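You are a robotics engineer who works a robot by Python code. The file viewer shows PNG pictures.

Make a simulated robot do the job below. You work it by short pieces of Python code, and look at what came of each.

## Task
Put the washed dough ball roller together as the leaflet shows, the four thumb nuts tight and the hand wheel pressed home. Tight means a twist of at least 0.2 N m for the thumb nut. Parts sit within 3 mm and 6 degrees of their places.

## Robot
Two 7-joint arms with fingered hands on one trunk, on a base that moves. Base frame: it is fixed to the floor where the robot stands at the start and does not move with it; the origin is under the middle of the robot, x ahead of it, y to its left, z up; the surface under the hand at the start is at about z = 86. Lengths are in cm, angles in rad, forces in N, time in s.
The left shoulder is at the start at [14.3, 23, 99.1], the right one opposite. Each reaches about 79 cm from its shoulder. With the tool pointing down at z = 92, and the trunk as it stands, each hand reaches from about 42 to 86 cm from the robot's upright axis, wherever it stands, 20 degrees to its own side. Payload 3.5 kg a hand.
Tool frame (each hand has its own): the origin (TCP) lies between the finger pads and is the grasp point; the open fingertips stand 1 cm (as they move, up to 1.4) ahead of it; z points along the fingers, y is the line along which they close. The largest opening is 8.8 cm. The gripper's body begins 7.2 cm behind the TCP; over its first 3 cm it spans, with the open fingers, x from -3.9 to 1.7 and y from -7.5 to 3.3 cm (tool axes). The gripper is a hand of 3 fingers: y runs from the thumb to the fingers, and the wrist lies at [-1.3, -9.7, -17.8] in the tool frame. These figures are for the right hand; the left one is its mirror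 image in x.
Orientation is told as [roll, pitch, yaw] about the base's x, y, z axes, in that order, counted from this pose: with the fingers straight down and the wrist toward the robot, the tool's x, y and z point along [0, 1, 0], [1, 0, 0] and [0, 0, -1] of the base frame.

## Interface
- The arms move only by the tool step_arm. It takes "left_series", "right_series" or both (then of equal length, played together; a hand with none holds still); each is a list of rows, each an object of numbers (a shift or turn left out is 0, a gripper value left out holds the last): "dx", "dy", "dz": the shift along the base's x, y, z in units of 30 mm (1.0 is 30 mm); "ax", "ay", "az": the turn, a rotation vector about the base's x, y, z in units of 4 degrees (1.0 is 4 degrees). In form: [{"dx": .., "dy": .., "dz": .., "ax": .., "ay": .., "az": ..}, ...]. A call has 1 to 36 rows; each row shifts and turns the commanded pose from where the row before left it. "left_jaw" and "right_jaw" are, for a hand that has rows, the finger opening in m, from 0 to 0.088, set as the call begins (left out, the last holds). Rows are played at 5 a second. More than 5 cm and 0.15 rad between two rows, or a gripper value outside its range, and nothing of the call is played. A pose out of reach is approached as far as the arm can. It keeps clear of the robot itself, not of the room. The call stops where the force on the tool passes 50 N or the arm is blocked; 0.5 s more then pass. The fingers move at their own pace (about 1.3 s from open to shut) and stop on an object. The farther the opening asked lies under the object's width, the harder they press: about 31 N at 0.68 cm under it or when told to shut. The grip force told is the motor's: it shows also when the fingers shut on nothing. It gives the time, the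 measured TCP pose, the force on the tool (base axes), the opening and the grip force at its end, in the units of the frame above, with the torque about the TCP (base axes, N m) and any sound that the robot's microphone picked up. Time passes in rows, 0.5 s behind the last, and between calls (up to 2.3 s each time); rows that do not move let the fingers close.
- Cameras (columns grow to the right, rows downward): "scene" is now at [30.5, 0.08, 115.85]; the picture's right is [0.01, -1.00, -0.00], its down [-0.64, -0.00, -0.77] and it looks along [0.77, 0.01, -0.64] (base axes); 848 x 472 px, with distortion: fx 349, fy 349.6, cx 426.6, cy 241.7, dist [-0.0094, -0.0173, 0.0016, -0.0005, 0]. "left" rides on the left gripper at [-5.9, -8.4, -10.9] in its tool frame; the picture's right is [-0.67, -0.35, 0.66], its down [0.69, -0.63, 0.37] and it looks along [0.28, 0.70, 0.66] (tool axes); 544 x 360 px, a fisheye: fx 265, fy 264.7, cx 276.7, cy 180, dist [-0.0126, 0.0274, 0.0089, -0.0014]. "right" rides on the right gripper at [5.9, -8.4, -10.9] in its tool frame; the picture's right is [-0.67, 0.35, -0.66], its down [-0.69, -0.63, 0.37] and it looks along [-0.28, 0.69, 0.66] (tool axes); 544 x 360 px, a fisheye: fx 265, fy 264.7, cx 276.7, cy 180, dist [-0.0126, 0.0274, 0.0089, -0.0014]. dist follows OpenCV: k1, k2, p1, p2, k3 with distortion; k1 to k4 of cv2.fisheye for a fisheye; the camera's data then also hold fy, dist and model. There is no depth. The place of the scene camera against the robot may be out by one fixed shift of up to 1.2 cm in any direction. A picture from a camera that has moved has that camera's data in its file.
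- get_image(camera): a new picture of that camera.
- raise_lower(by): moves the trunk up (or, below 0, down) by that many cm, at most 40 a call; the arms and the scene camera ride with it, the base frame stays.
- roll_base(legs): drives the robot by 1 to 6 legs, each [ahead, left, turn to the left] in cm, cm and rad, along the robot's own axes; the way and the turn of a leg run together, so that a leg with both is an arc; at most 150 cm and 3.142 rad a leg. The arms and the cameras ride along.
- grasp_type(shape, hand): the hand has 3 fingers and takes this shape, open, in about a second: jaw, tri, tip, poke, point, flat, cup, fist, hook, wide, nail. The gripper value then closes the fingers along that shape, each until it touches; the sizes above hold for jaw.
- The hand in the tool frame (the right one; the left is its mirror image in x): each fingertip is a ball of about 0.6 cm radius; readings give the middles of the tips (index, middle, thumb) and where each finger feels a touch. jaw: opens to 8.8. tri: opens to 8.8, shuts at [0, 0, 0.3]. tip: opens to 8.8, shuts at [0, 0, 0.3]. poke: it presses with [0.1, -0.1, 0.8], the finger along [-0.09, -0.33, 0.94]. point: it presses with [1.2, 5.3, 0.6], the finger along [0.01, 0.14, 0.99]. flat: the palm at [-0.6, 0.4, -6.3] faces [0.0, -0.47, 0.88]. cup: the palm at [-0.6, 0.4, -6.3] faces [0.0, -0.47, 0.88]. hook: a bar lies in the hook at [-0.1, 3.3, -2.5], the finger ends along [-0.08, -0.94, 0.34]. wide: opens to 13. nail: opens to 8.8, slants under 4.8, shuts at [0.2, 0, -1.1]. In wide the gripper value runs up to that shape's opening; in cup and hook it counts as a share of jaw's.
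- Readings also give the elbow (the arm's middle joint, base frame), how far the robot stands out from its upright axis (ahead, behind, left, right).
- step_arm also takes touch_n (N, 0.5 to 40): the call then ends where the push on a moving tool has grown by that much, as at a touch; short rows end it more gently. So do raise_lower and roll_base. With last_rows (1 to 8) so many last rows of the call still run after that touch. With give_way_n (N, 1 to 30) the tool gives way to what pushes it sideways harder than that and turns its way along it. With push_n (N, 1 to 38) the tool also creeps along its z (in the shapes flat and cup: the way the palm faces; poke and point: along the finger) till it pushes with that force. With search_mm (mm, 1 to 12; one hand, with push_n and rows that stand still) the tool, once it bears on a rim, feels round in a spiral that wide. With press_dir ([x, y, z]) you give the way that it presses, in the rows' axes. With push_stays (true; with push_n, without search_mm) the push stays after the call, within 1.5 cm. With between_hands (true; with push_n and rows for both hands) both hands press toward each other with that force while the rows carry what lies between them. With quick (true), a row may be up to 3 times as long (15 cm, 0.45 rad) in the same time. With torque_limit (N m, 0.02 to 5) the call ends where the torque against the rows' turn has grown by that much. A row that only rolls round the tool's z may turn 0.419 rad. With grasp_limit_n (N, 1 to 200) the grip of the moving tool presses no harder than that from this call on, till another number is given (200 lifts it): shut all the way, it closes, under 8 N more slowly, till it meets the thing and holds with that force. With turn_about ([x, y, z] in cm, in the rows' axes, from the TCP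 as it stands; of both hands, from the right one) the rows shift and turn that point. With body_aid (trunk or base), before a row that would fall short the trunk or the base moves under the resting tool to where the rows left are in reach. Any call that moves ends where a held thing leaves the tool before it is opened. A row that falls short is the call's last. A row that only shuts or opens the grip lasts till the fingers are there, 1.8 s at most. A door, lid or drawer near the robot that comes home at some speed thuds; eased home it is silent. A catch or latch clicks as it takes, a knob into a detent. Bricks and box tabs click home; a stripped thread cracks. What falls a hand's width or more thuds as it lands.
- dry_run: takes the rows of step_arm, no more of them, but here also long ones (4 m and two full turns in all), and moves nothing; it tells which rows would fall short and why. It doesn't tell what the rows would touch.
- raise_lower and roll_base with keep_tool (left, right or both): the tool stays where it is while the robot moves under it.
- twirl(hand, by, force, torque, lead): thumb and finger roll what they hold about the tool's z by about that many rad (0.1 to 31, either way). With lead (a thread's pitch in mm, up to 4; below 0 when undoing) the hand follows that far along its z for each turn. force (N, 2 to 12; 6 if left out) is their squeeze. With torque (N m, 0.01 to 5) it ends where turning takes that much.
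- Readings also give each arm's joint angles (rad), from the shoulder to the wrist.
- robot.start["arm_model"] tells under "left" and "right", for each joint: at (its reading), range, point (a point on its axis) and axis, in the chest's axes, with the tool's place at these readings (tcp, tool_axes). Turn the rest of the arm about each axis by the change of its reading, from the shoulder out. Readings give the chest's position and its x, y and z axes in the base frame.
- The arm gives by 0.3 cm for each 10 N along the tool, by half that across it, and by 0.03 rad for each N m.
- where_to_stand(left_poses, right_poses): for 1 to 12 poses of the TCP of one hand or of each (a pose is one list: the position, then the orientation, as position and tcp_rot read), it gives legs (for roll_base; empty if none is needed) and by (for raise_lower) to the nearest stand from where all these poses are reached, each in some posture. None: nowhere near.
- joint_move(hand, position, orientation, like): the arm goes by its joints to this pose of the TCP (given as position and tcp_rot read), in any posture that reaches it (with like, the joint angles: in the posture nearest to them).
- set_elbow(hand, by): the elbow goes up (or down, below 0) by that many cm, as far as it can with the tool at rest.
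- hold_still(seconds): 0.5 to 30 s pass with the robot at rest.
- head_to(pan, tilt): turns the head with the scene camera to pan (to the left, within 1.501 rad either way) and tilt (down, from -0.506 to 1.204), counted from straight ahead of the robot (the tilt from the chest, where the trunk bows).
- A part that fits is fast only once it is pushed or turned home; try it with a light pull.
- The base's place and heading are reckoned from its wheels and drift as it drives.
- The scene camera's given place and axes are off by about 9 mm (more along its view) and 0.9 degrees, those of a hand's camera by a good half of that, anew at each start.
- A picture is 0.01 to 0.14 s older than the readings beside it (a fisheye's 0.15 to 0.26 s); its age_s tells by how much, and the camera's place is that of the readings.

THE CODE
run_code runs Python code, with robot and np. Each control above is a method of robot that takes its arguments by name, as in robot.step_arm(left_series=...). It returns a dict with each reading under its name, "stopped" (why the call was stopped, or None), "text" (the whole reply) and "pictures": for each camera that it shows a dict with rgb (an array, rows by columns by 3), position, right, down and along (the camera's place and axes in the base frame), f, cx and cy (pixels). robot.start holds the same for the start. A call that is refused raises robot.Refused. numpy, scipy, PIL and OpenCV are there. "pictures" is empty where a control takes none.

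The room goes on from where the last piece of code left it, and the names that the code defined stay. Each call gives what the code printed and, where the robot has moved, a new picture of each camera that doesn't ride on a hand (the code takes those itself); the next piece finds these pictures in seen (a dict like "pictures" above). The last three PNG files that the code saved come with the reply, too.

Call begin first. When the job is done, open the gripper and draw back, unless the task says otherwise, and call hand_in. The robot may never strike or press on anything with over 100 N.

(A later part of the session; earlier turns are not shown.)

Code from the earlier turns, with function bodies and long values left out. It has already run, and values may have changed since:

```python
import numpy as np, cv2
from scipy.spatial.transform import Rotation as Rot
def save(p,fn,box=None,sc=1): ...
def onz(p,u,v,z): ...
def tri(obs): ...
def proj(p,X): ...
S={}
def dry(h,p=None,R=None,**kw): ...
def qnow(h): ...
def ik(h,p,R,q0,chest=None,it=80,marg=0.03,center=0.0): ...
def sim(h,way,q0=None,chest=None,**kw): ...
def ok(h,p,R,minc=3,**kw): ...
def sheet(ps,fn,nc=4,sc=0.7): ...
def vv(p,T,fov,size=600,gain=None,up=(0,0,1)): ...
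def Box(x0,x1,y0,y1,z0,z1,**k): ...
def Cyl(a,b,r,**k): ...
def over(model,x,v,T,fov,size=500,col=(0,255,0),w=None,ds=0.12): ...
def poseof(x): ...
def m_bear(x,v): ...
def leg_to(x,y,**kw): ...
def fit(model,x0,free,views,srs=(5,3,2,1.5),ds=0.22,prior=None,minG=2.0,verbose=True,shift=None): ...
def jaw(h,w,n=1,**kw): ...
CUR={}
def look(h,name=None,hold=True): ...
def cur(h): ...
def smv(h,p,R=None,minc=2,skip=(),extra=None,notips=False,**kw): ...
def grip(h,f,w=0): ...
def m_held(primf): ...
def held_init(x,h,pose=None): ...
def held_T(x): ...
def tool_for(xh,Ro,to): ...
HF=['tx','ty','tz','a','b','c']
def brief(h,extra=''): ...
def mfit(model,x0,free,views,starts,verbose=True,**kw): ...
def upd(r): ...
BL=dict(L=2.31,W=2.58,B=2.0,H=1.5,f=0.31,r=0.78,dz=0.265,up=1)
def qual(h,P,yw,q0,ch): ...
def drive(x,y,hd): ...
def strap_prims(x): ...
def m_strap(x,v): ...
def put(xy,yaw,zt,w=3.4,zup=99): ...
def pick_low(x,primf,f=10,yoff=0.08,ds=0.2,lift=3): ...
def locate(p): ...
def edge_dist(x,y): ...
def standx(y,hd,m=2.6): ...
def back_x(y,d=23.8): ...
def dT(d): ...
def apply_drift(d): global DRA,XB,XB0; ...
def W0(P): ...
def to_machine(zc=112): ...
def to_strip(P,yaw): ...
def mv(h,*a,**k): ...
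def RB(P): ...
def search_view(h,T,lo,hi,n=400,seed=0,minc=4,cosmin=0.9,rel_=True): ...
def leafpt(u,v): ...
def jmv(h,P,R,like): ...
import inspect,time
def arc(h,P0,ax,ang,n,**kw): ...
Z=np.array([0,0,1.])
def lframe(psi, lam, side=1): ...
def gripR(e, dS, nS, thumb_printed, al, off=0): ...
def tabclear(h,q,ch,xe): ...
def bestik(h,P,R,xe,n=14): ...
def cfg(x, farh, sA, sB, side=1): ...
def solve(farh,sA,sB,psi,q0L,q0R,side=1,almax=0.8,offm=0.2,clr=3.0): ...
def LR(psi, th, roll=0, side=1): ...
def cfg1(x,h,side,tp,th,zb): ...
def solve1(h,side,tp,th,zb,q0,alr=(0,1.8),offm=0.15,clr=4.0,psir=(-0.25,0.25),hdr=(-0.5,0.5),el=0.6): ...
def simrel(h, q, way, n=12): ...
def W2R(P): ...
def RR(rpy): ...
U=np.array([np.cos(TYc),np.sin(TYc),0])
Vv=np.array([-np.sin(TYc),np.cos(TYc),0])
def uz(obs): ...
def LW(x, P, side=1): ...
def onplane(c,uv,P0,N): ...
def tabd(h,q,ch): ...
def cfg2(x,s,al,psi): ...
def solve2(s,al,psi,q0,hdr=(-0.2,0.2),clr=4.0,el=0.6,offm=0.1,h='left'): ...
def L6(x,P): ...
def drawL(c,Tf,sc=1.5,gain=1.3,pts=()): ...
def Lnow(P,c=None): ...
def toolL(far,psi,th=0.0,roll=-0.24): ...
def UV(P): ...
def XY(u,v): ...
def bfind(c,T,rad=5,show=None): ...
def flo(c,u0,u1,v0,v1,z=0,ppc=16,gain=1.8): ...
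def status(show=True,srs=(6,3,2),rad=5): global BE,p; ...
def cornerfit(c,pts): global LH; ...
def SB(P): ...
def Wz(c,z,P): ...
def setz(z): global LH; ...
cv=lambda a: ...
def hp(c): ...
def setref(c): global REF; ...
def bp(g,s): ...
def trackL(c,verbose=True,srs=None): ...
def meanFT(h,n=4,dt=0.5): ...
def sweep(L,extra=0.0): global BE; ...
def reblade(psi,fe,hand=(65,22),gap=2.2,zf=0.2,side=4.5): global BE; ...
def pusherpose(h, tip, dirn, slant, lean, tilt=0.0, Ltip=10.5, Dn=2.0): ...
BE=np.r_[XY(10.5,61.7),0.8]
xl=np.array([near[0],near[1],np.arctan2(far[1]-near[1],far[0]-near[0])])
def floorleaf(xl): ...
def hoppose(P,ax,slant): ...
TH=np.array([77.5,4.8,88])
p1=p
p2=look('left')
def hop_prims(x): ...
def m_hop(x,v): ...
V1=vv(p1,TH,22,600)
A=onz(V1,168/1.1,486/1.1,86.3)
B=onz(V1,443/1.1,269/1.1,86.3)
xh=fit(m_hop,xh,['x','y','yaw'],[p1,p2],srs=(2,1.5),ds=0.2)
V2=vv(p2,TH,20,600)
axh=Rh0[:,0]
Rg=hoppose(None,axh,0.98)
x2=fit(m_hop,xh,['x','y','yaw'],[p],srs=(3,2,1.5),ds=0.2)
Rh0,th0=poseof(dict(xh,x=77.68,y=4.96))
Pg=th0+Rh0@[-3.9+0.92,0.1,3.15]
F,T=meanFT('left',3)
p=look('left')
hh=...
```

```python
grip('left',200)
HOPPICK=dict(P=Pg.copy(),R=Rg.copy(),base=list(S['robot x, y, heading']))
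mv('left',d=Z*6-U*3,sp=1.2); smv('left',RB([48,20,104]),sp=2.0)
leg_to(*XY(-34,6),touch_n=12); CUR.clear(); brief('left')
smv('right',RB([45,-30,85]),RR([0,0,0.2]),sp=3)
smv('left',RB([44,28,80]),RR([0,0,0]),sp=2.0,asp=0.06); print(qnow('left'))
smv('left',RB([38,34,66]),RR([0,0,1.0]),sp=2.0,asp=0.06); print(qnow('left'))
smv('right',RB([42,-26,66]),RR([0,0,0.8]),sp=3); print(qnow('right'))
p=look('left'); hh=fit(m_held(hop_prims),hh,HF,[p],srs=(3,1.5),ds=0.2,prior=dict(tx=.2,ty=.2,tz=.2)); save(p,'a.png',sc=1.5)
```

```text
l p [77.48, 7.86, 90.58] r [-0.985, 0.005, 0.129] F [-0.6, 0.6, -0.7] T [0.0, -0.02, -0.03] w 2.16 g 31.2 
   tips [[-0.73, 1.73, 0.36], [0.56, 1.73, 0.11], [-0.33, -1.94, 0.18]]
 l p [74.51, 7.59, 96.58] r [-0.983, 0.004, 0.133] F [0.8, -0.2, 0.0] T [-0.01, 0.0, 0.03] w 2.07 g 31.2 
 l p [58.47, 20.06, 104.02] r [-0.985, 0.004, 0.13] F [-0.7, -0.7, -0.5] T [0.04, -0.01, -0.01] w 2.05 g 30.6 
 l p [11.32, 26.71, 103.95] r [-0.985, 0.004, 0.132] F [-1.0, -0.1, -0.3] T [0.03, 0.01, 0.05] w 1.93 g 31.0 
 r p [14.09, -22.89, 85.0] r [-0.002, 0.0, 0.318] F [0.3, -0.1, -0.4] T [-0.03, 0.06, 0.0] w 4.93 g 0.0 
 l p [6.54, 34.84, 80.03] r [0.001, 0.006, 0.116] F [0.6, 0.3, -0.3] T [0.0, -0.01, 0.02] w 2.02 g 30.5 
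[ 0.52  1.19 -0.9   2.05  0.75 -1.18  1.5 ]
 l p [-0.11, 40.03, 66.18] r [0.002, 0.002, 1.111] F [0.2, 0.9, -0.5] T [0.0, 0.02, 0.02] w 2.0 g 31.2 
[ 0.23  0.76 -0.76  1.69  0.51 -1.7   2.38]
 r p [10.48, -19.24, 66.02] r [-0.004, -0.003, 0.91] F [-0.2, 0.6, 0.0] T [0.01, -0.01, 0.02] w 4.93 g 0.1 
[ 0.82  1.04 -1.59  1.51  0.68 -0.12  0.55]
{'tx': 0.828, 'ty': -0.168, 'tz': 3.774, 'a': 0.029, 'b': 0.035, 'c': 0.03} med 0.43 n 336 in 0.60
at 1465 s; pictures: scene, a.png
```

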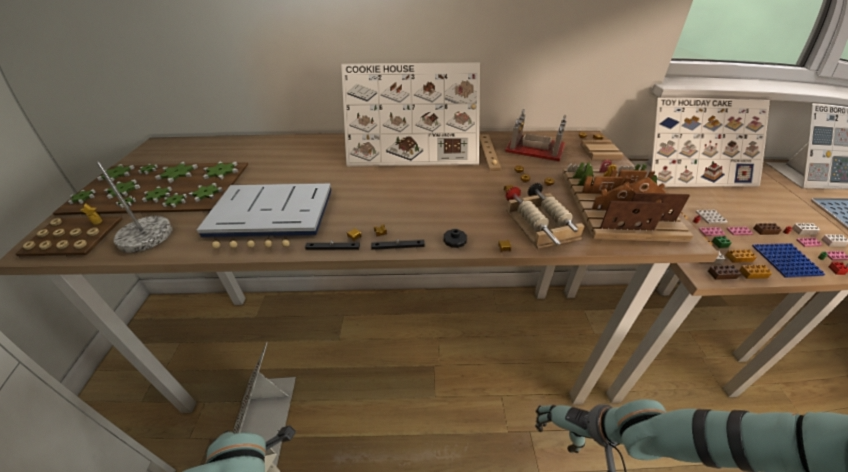

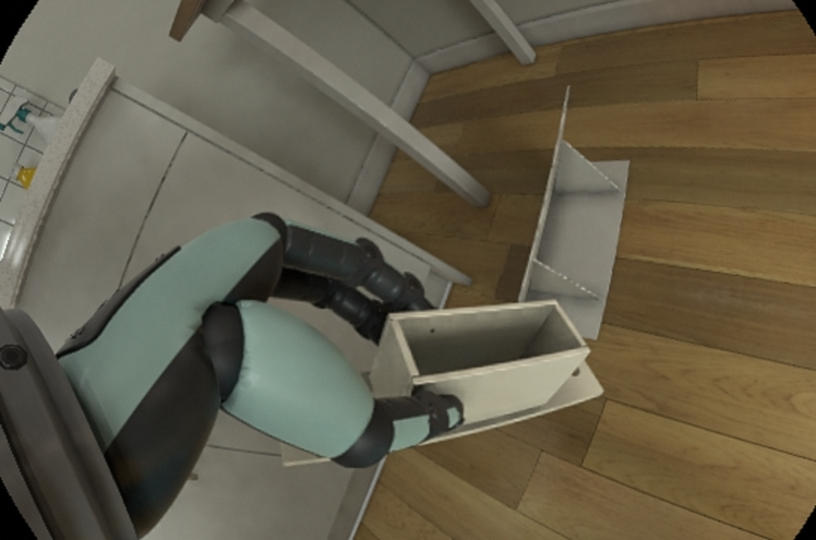

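```python
print(S['left_fingertips'],S.get('left_touch'))
grip('left',18); print(S.get('left_touch'))
upd(robot.hold_still(seconds=2)); brief('left'); print(S['left_fingertips'],S.get('left_touch'))
p=look('left'); hh=mfit(m_held(hop_prims),hh,HF,[p],[dict(c=c_,b=b_) for c_ in(-0.05,0,0.05) for b_ in(-0.05,0.05)],srs=(5,3,1.5),ds=0.2,prior=dict(tx=.4,ty=.4,tz=.4))
save(over(m_held(hop_prims),hh,p,p['tcp']+p['Rt']@[0,0,2],22,800),'a.png')
```

```text
[[-0.97, 1.6, 0.34], [0.93, 1.73, 0.3], [0.07, -1.92, 0.15]] [[-1.07, 1.28, 0.27], [0.95, 1.46, 0.26], [0.04, -1.62, 0.21]]
 l p [-0.12, 40.01, 66.17] r [0.002, 0.001, 1.109] F [0.1, 0.5, -0.4] T [-0.03, 0.02, -0.01] w 2.28 g 19.0 
   tips [[-0.65, 1.72, 0.3], [0.69, 1.63, 0.28], [-0.15, -1.96, 0.18]]
[[-0.54, 1.44, 0.37], [0.67, 1.33, 0.3], [-0.03, -1.54, 0.26]]
 l p [-0.12, 40.01, 66.17] r [0.002, 0.001, 1.109] F [0.2, -0.6, -0.1] T [0.02, -0.03, -0.05] w 2.28 g 17.8 
[[-0.71, 1.72, 0.39], [0.69, 1.63, 0.28], [-0.15, -1.96, 0.18]] [[-0.65, 1.44, 0.3], [0.7, 1.43, 0.31], [-0.12, -1.67, 0.34]]
{'tx': 0.918, 'ty': -0.174, 'tz': 3.887, 'a': 0.005, 'b': 0.04, 'c': 0.002} med 0.20 n 371 in 0.81
at 1469 s; pictures: scene, a.png
```

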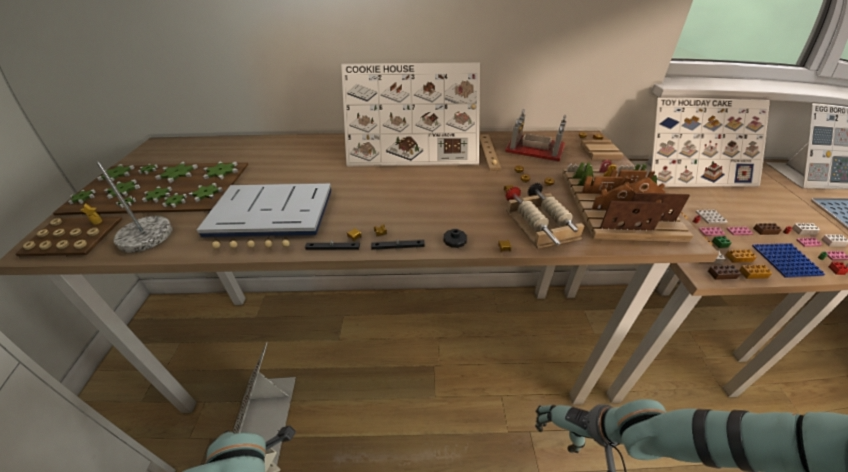

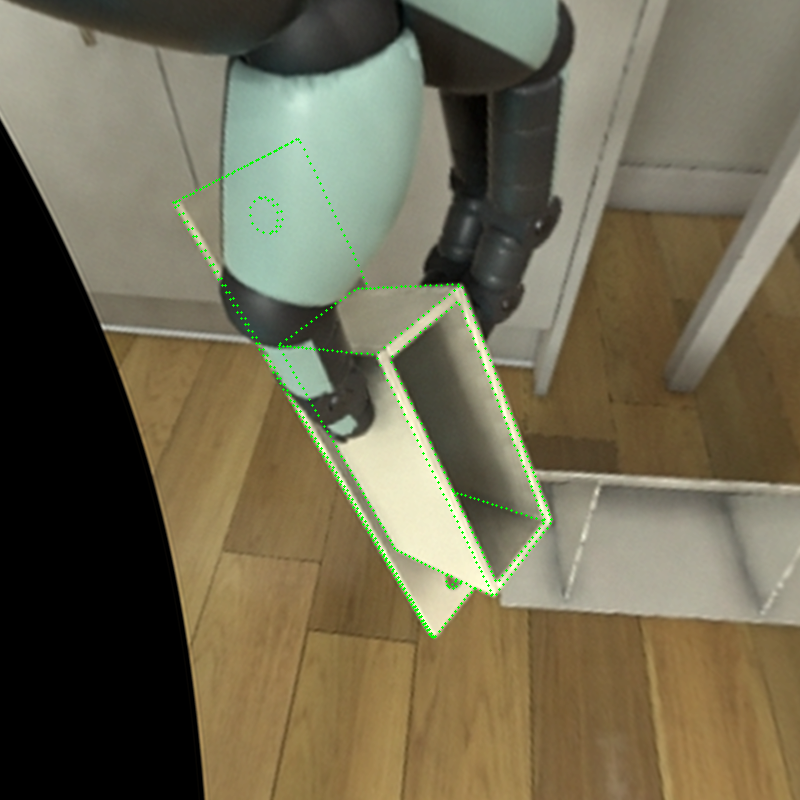

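```python
r=upd(robot.raise_lower(by=float(S['trunk travel left (down, up)'][0])+0.1)); CUR.clear(); brief('left'); brief('right'); print(S['trunk travel left (down, up)'],qnow('left'),qnow('right'))
def hop_tool(tip,dirn,lean,tilt=0.0):
    f=np.array([np.cos(dirn),np.sin(dirn),0]); ax=np.sin(lean)*f-np.cos(lean)*Z; up=np.cos(lean)*f+np.sin(lean)*Z
    Q=Rot.from_rotvec(f*tilt).as_matrix(); ax=Q@ax; up=Q@up
    Ro=np.stack([ax,np.cross(up,ax),up],1); return tool_for(hh,Ro,np.array(tip,float)-Ro@[8.0,0,0.1])
def hop_tip(c=None):
    Rh_,th_=held_T(hh); Pt,Rt=cur('left') if c is None else (c['tcp'],c['Rt'])
    return Pt+Rt@(th_+Rh_@[8.0,0,0.1])
hd=S['robot x, y, heading'][2]
for lean in(0.5,0.6):
  for x,y in((20,35),(24,35),(28,35),(24,38),(28,38)):
    P,R=hop_tool(RB([x,y,1.0]),hd+0.06,lean); q,e=ik('left',P,R,[0.28,0.05,0.08,0.69,-0.75,-0.88,2.71],it=200)
    print(lean,x,y,W2R(P),round(e,2),q,dry('left',P,R).split('\n')[0][:170])
```

```text
l p [-0.18, 40.11, 40.88] r [0.007, 0.0, 1.11] F [0.6, 0.8, 0.6] T [0.0, 0.02, 0.01] w 2.28 g 17.9 
 r p [10.47, -19.37, 40.64] r [-0.002, 0.002, 0.92] F [-0.6, 0.2, 0.0] T [-0.01, 0.0, -0.01] w 4.93 g 0.0 
[-0.1, 45.3] [-0.    0.09  0.04  2.18  0.   -1.57  1.53] [ 0.5   1.34 -0.87  2.06  0.53 -0.44  0.6 ]
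0.5 20 35 [17.16 35.   11.81] 0.0 [ 0.22  0.03  0.07  0.7  -0.76 -0.89  2.72] every row is in reach
0.5 24 35 [21.16 35.   11.81] 0.0 [ 0.3   0.04  0.1   0.68 -0.71 -0.92  2.67] every row is in reach
0.5 28 35 [25.16 35.   11.81] 0.02 [ 0.4   0.05  0.13  0.62 -0.68 -0.94  2.64] every row is in reach
0.5 24 38 [21.16 38.   11.81] 0.0 [ 0.31  0.09  0.11  0.66 -0.68 -0.87  2.62] every row is in reach
0.5 28 38 [25.16 38.   11.81] 0.0 [ 0.41  0.1   0.14  0.59 -0.65 -0.89  2.6 ] every row is in reach
0.6 20 35 [16.1  34.94 11.48] 0.0 [ 0.21  0.05  0.01  0.64 -0.92 -0.82  2.97] every row is in reach
0.6 24 35 [20.1  34.94 11.48] 0.01 [ 0.27  0.05  0.04  0.64 -0.85 -0.84  2.88] every row is in reach
0.6 28 35 [24.1  34.94 11.48] 0.01 [ 0.36  0.05  0.07  0.6  -0.81 -0.87  2.82] every row is in reach
0.6 24 38 [20.1  37.94 11.48] 0.01 [ 0.28  0.1   0.05  0.62 -0.83 -0.79  2.85] every row is in reach
0.6 28 38 [24.1  37.94 11.48] 0.02 [ 0.37  0.11  0.07  0.57 -0.78 -0.81  2.79] every row is in reach
at 1473 s; pictures: scene
```

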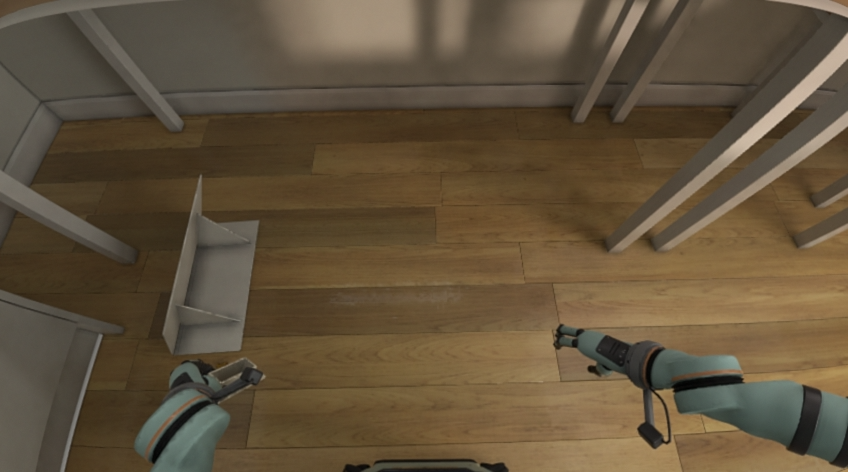

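```python
P,R=hop_tool(RB([19,36,8.0]),hd+0.06,0.55); print(dry('left',P,R).split('\n')[0])
mv('left',P,R,sp=1.5,asp=0.06,touch_n=5); print(qnow('left'))
leg_to(*XY(-22,25.7),touch_n=5); CUR.clear()
upd(robot.head_to(pan=0.85,tilt=0.95)); ps=look('scene')
print(ok('right',RB([40,8,24]),RR([0,-0.1,1.5])))
smv('right',RB([42,-10,30]),RR([0,-0.1,1.5]),sp=2.5); smv('right',RB([39,8,22]),RR([0,-0.1,1.5]),sp=2.0)
pr=look('right'); p=look('left'); sheet([vv(c,BE+U*2,24,500) for c in (p,pr,ps)],'a.png',nc=3,sc=1); sheet([p,pr],'b.png',nc=2,sc=1.4)
```

```text
every row is in reach
 l p [-22.49, 39.32, 18.41] r [-0.006, -0.001, 1.757] F [0.4, 0.3, -0.1] T [0.01, -0.02, 0.0] w 2.24 g 18.0 
[-0.09  0.19 -0.21  1.29 -0.38 -1.16  2.72]
(True, ((23.5, 'fsheet', 'tip'), np.float64(0.0), np.float64(0.48)), 'every row is in reach')
 r p [18.1, 17.6, 29.91] r [-0.006, -0.098, 1.617] F [-0.3, -0.5, -0.5] T [-0.01, 0.01, 0.02] w 4.93 g 0.1 
 r p [12.76, 35.07, 21.88] r [-0.003, -0.101, 1.617] F [-0.1, -0.7, -0.4] T [-0.03, 0.02, 0.0] w 4.93 g 0.0
at 1499 s; pictures: scene, a.png, b.png
```

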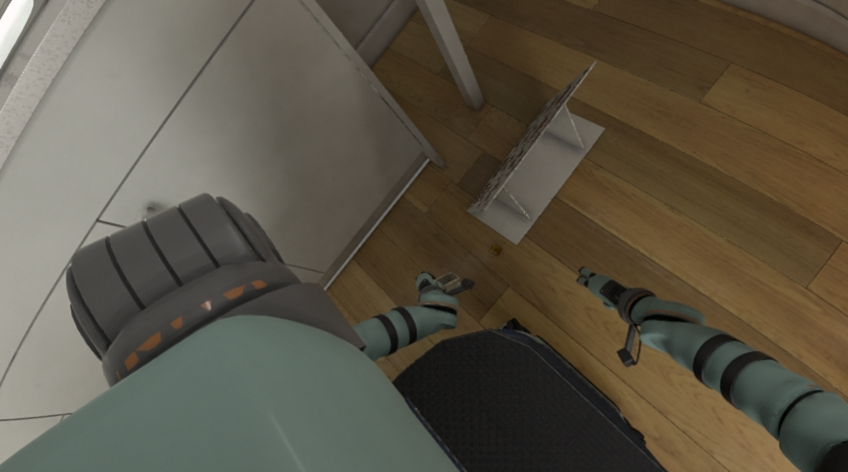

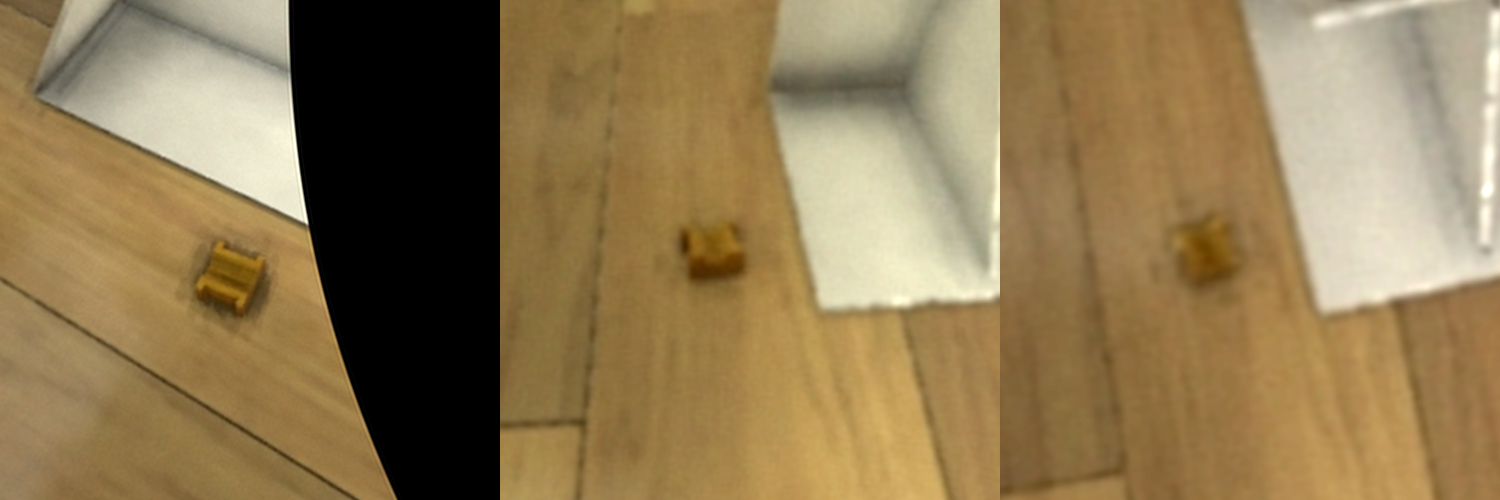

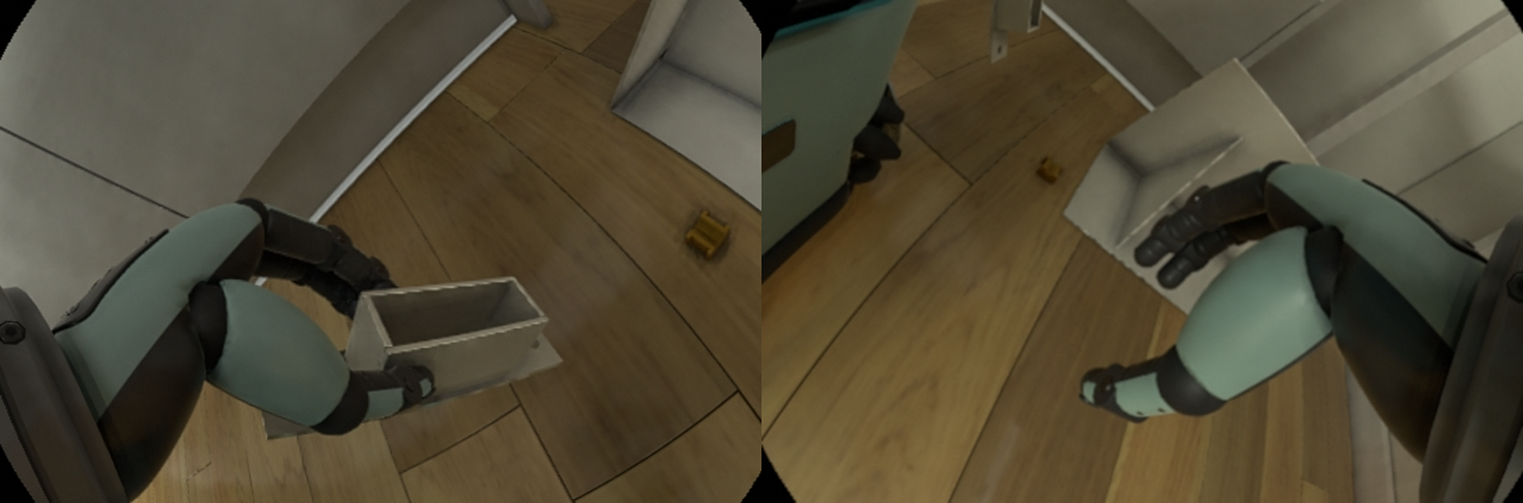

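```python
leg_to(*XY(-14,25.7),touch_n=4); CUR.clear()
p=look('left'); pr=look('right')
b0=bfind(p,BE,4)[0]
xb=dict(BL,x=b0[0],y=b0[1],z=0.0,yaw=xl[2]+1.57)
xb=mfit(m_bear,xb,['x','y','yaw'],[p],[dict(yaw=a,x=dx,y=dy) for a in(-0.2,0,0.2) for dx in(-0.3,0.3) for dy in(-0.3,0.3)],srs=(4,2.5,1.5),ds=0.15)
def foot_prims(x): return [Box(0,8,-19.3,0,0,x['t'])]
def m_foot(x,v): return (foot_prims(x),)+poseof(x)
BE=np.array([xb['x'],xb['y'],0.8]); print(UV(BE),W2R(BE))
Vp=vv(p,BE+U*3,16,700); save(np.hstack([over(m_bear,xb,p,BE+U*3,16,700)['rgb'],vv(pr,BE+U*3,16,700)['rgb']]),'a.png')
```

```text
{'x': 3.473, 'y': 62.613, 'yaw': 1.974} med 0.34 n 174 in 0.71
[10.74 61.78] [24.56 36.26  0.8 ]
at 1502 s; pictures: scene, a.png
```

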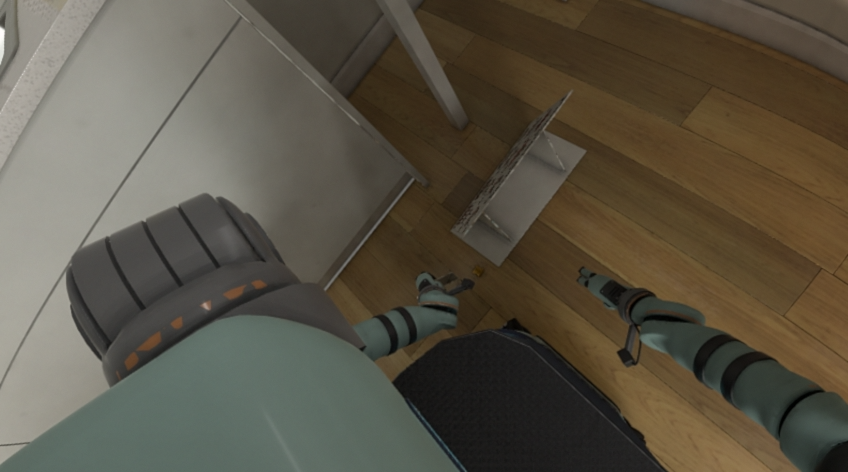

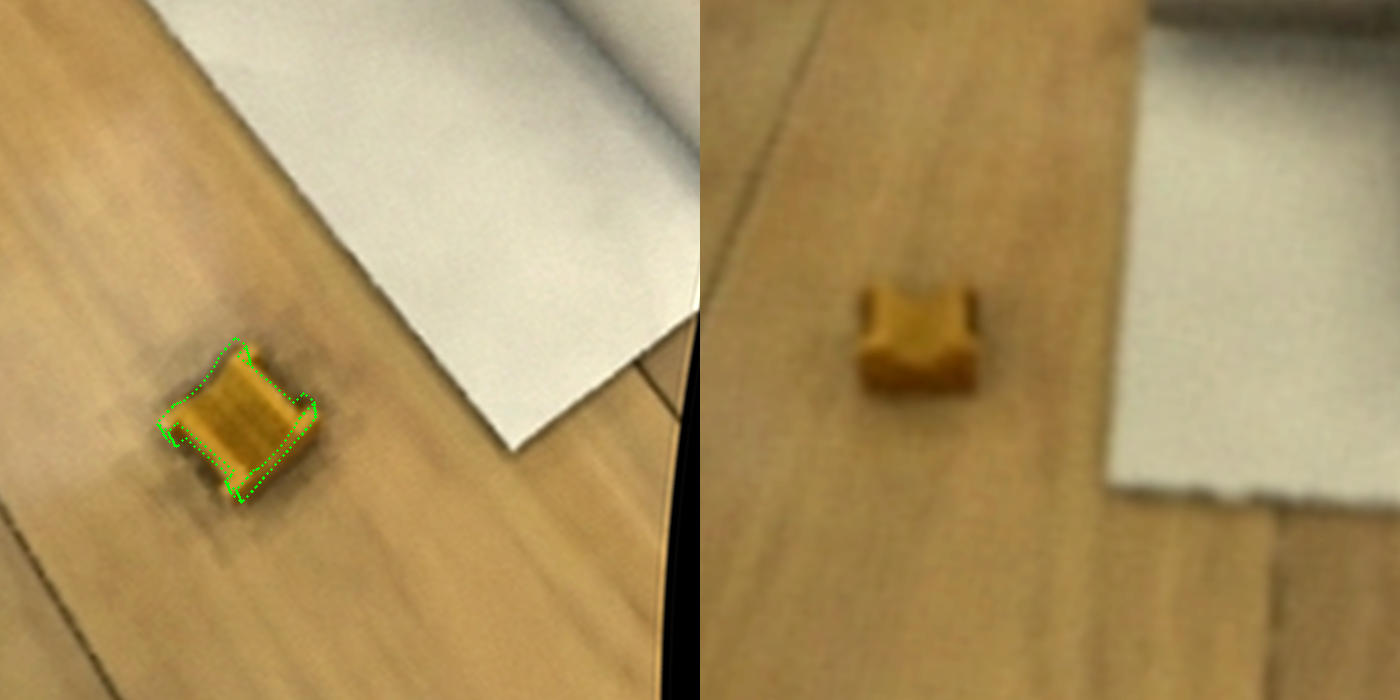

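```python
C0=onz(Vp,513,451,0.2); C1=onz(Vp,152,0,0.2); tl=(C1-C0)/np.linalg.norm(C1-C0); fP=np.array([tl[1],-tl[0],0]); dirP=np.arctan2(fP[1],fP[0])
OP=C0+tl*((BE-C0)@tl); OP[2]=0; print('dir',dirP,'bearing a',(BE-OP)@fP,'from rear edge',(BE-C0)@tl)
hh=fit(m_held(hop_prims),hh,HF,[p],srs=(3,1.5),ds=0.2,prior=dict(tx=.2,ty=.2,tz=.2))
LEAN=0.58
def tipto(a,z,sp=0.3,s=0.0,**kw):
    P,R=hop_tool(OP+fP*a+tl*s+Z*z,dirP,LEAN); return mv('left',P,R,sp=sp,asp=0.03,quiet=True,**kw)
def pview(fn='a.png',T=None):
    global p,pr,hh
    p=look('left'); pr=look('right',hold=False); T=OP+Z*0.8 if T is None else T
    hh=fit(m_held(hop_prims),hh,HF,[p],srs=(3,1.5),ds=0.2,prior=dict(tx=.2,ty=.2,tz=.2),verbose=False)
    t=hop_tip(p)-OP; print('tip a %.2f s %.2f z %.2f'%(t@fP,t@tl,t[2]),'b %.3f'%hh['b'],'F',S['left_mean force'],'w',S['left_gripper_width'])
    im=np.hstack([vv(p,T,13,600)['rgb'],vv(pr,T,13,600)['rgb']]); 
    if fn: save(im,fn)
    return im
tipto(-8,5,sp=1.0,touch_n=3); tipto(-7.5,1.2,sp=0.6,touch_n=3); pview(None)
tipto(-2.9,1.15,sp=0.3); pview()
```

```text
dir 0.1745074593745347 bearing a -4.643977010159931 from rear edge 4.194198726862819
{'tx': 1.028, 'ty': -0.109, 'tz': 3.908, 'a': -0.003, 'b': 0.056, 'c': 0.004} med 0.26 n 375 in 0.78 
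tip a -7.21 s -0.17 z 1.30 b 0.039 F [0.01, 0.12, -0.56] w 2.28
tip a -3.06 s -0.14 z 1.33 b 0.039 F [-0.12, -0.01, -0.28] w 2.2
at 1511 s; pictures: scene, a.png
```

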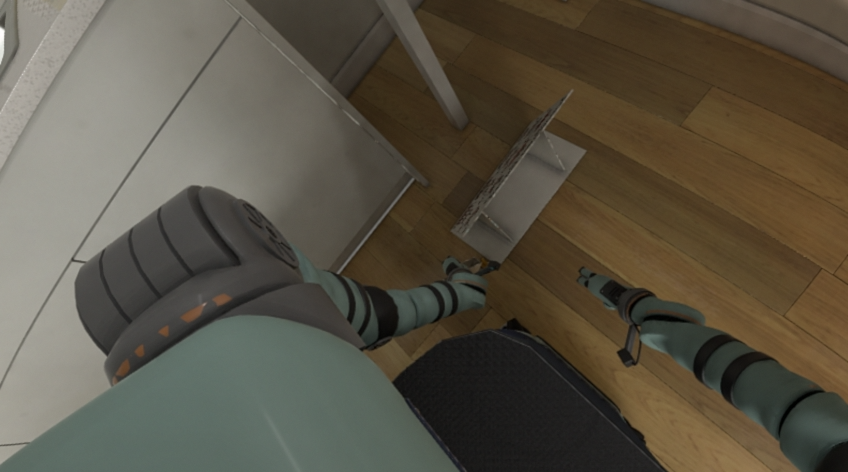

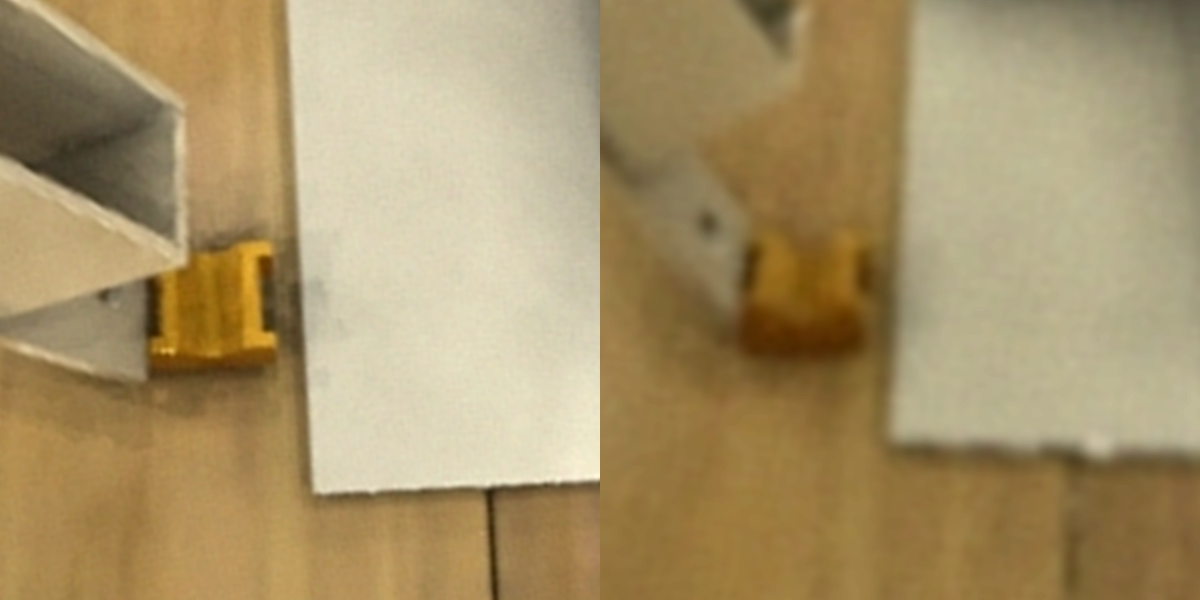

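```python
tipto(-2.9,1.05); tipto(-2.25,1.1,sp=0.15); i1=pview(None)
tipto(-1.85,1.55,sp=0.15); i2=pview(None)
save(np.vstack([i1,i2]),'a.png',sc=0.9)
```

```text
tip a -2.56 s -0.08 z 0.91 b 0.061 F [-0.16, 0.12, -0.43] w 2.27
tip a -2.04 s -0.02 z 1.46 b 0.081 F [-0.56, 0.16, -0.67] w 2.27
at 1516 s; pictures: scene, a.png
```

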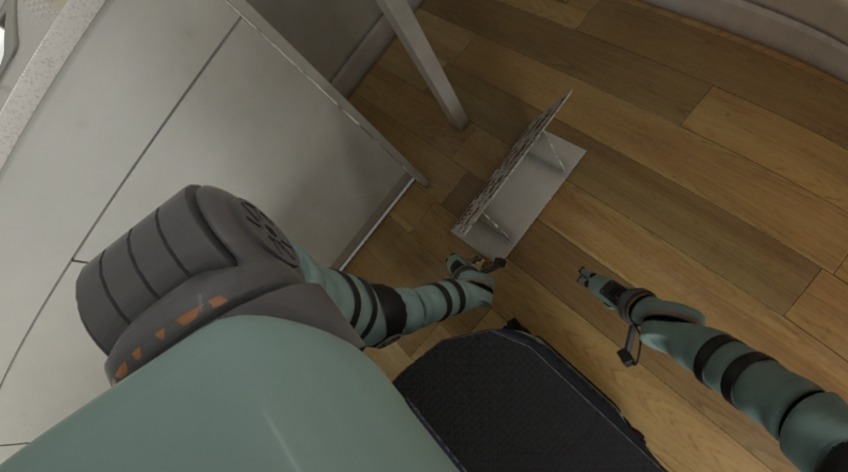

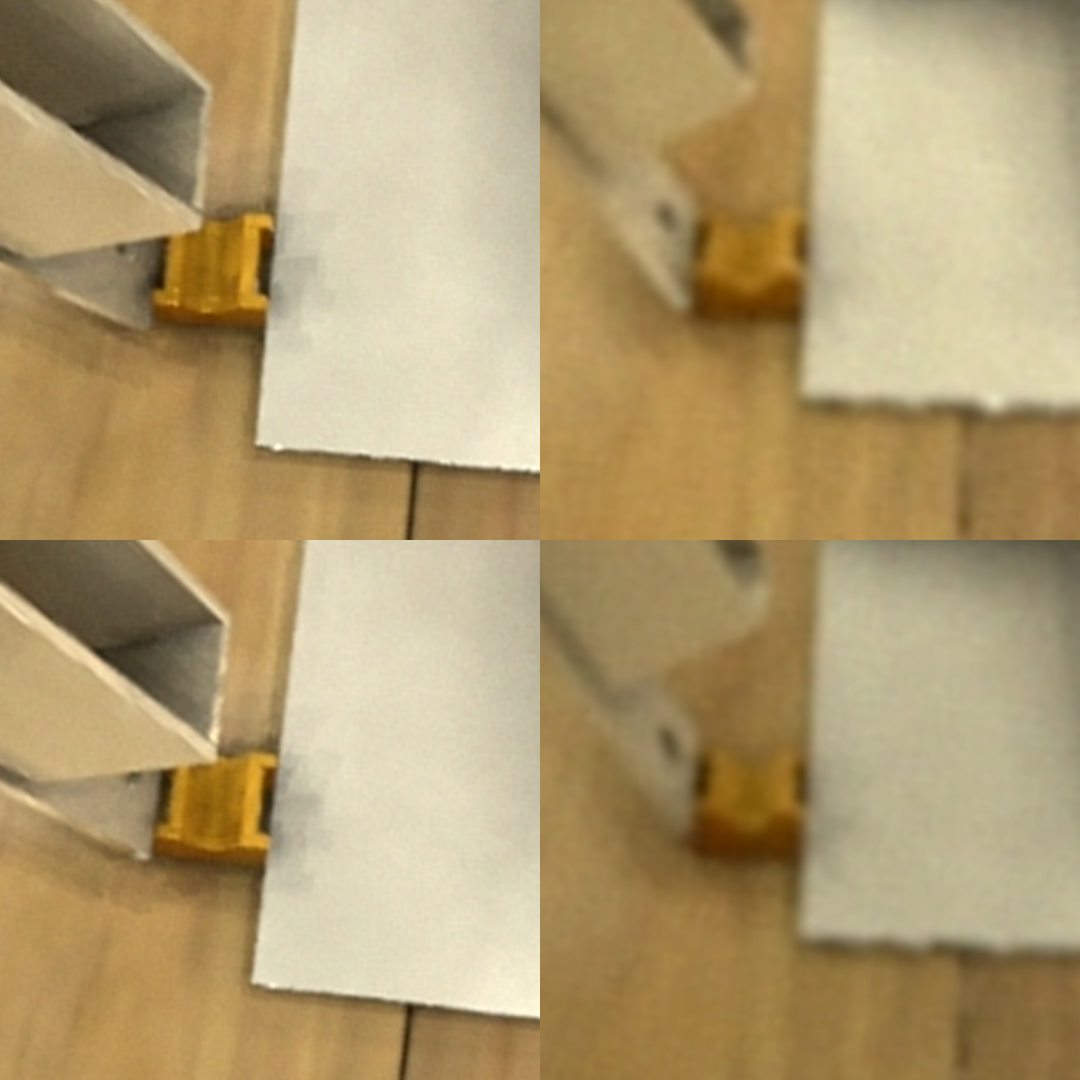

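```python
T0=OP+Z*0.8; Va,Vb=vv(p,T0,13,600),vv(pr,T0,13,600)
X,res=tri([(Va,164,352),(Vb,159,337)]); print('tip corner',(X-OP)@fP,(X-OP)@tl,X[2],res)
Rh_,th_=held_T(hh); Xm=p['tcp']+p['Rt']@(th_+Rh_@[8.0,-1.88,0.1]); print('model corner',(Xm-OP)@fP,(Xm-OP)@tl,Xm[2],proj(Va,Xm))
ims=[]
for k in range(2):
    mv('left',d=fP*0.3,sp=0.15,quiet=True); F,T=meanFT('left',4); print('F',F@fP,F[2],'T',T@tl); ims.append(pview(None))
save(np.vstack(ims),'a.png',sc=0.9)
```

```text
tip corner -2.8040803344198357 -1.562297805531889 0.9468848833244488 [array([-5., -1.]), array([5. , 0.9])]
model corner -2.0568974296696716 -1.895035081066635 1.467490681532345 [[189.14 363.06]]
F -0.9091723729863935 -0.08499999999999999 T 0.0703813415181689
tip a -2.15 s -0.08 z 1.19 b 0.110 F [-0.23, -0.1, -0.49] w 2.27
F -0.6250710989035932 -0.41250000000000003 T 0.05995684598056211
tip a -2.16 s 0.05 z 1.31 b 0.153 F [-0.68, -0.2, -0.42] w 2.27
at 1523 s; pictures: scene, a.png
```

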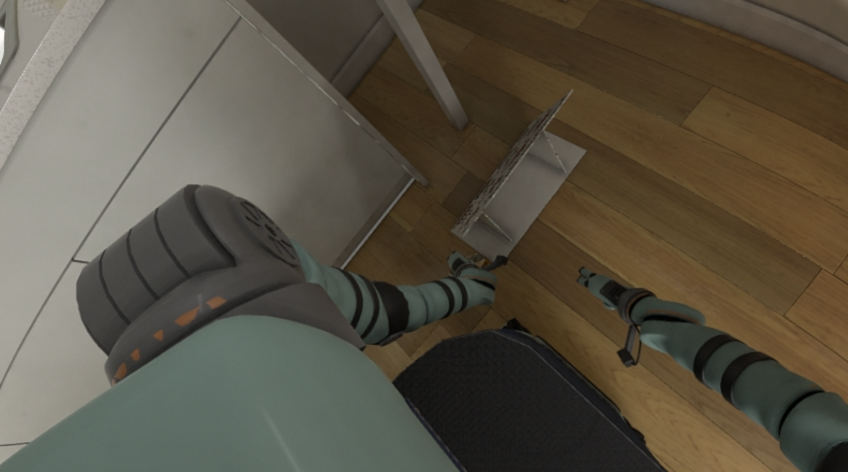

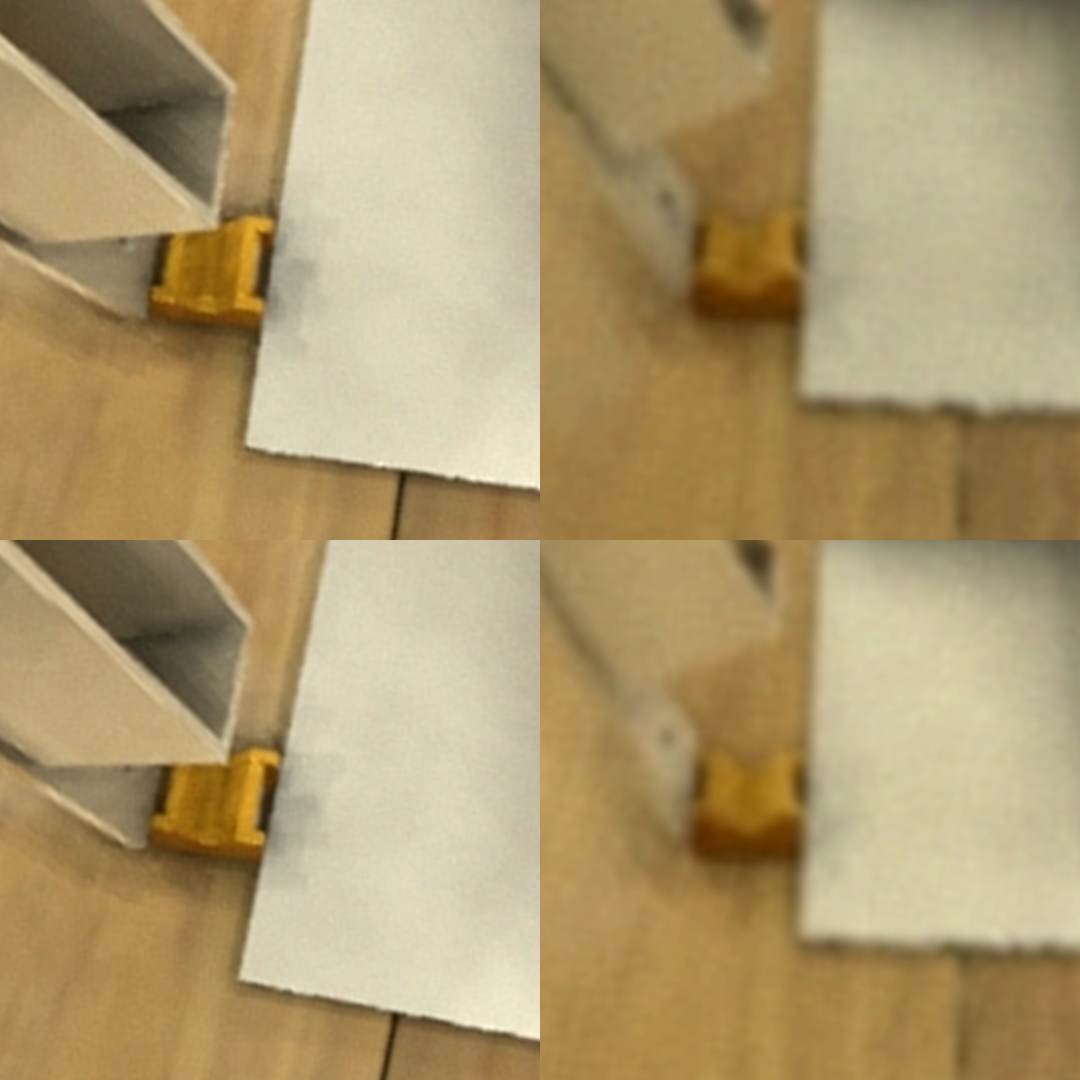

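```python
grip('left',23)
ims=[]
for k in range(3):
    mv('left',d=fP*0.18+Z*0.28,sp=0.12,quiet=True); F,T=meanFT('left',2); print('F',F@fP,F[2],'T',T@tl); ims.append(pview(None))
save(np.hstack([np.vstack([i[100:500,50:450],i[100:500,650:1050]]) for i in ims]),'a.png',sc=1.1)
```

```text
l p [3.45, 62.56, 12.23] r [-0.053, -0.041, 1.787] F [-0.3, -0.5, -0.1] T [-0.05, 0.07, -0.02] w 2.22 g 23.5 
   tips [[-0.81, 1.66, 0.31], [0.8, 1.7, 0.36], [0.01, -1.85, 0.35]]
F -1.0476437800987366 -0.505 T 0.07356206178793846
tip a -2.38 s 0.11 z 1.39 b 0.183 F [-0.96, -0.37, -0.41] w 2.2
F -0.7316215494386096 -0.08 T 0.06835336882787355
tip a -2.22 s 0.09 z 1.56 b 0.199 F [-0.47, -0.33, 0.0] w 2.22
F -1.0322454563648564 -0.16499999999999998 T 0.0782014905757432
tip a -2.23 s 0.19 z 1.84 b 0.200 F [-0.81, -0.21, -0.21] w 2.23
at 1531 s; pictures: scene, a.png
```

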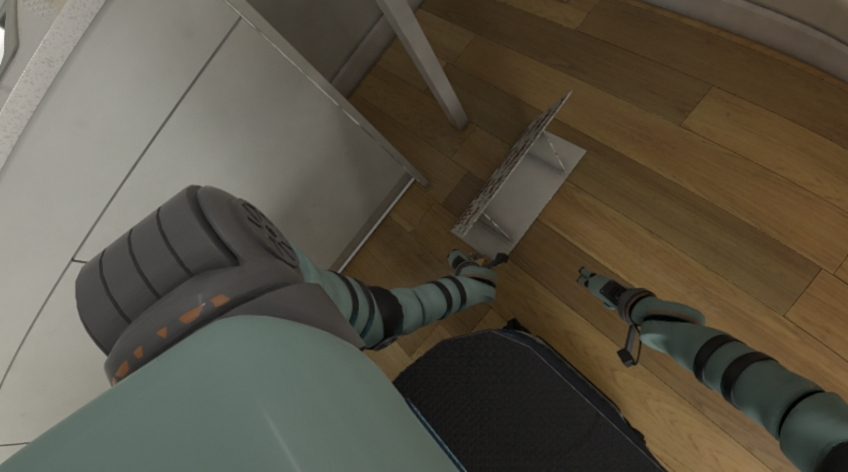

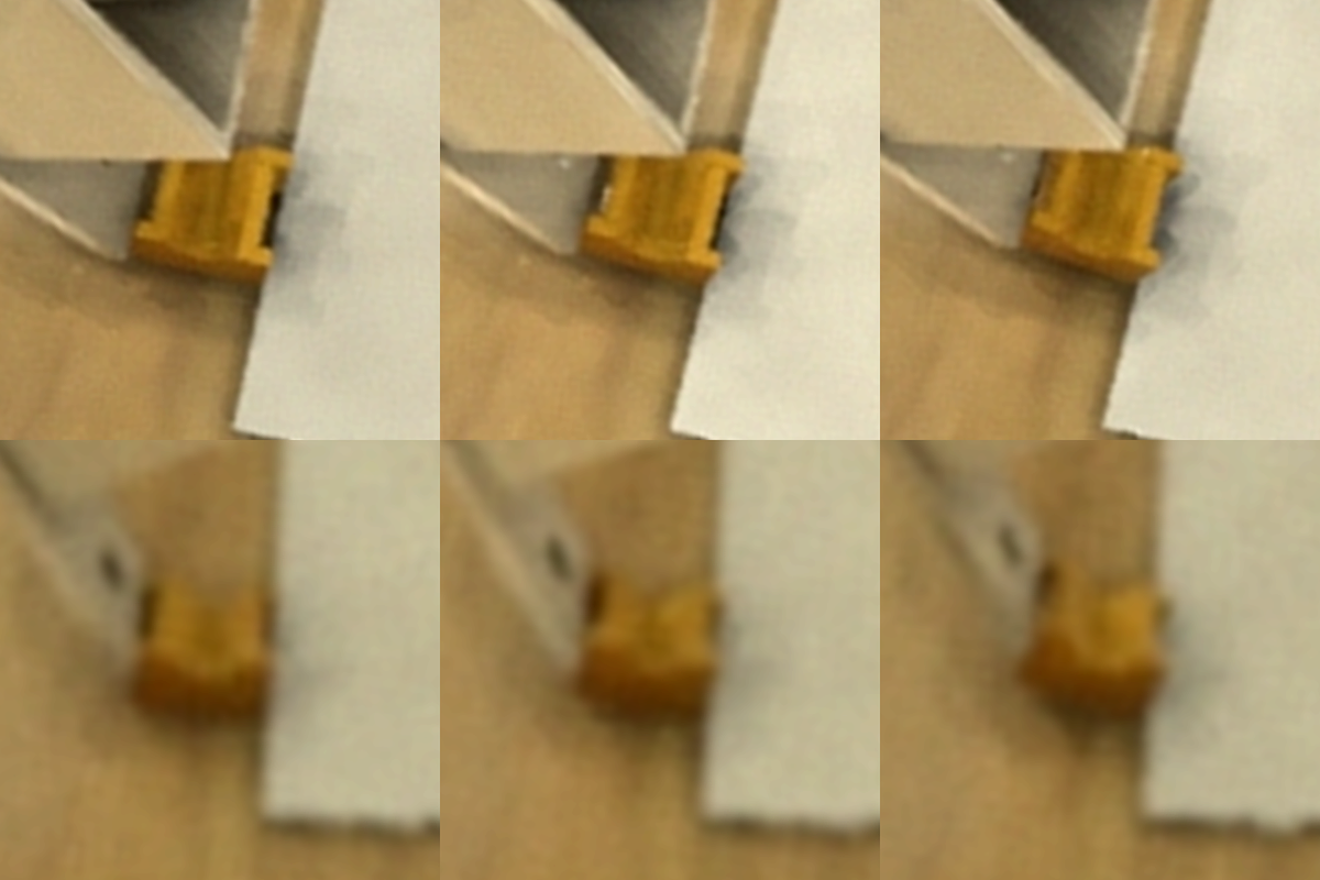

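```python
ims=[]
for da,dz in((0.18,0.3),(0.2,0.28),(0.25,0.25),(0.28,0.22)):
    mv('left',d=fP*da+Z*dz,sp=0.12,quiet=True); F,T=meanFT('left',2); print('F',F@fP,F[2],'T',T@tl); ims.append(pview(None))
save(np.hstack([np.vstack([i[100:500,80:430],i[100:500,680:1030]]) for i in ims]),'a.png',sc=1.05)
```

```text
F -0.8420001902079021 0.33499999999999996 T 0.1039887617598455
tip a -1.94 s 0.31 z 2.30 b 0.210 F [-0.84, 0.12, 0.24] w 2.22
F -0.7817444929062559 0.42000000000000004 T 0.046052778852101774
tip a -1.51 s 0.27 z 2.57 b 0.184 F [-0.57, 0.0, 0.19] w 2.22
F -0.043476870841977155 -0.11499999999999999 T 0.032732195130855506
tip a -0.75 s 0.30 z 2.97 b 0.145 F [-0.44, 0.07, -0.05] w 2.22
F 0.3632277570917032 -0.48 T 0.0005834834072140691
tip a -0.23 s 0.28 z 3.26 b 0.120 F [0.17, 0.0, -0.29] w 2.22
at 1541 s; pictures: scene, a.png
```

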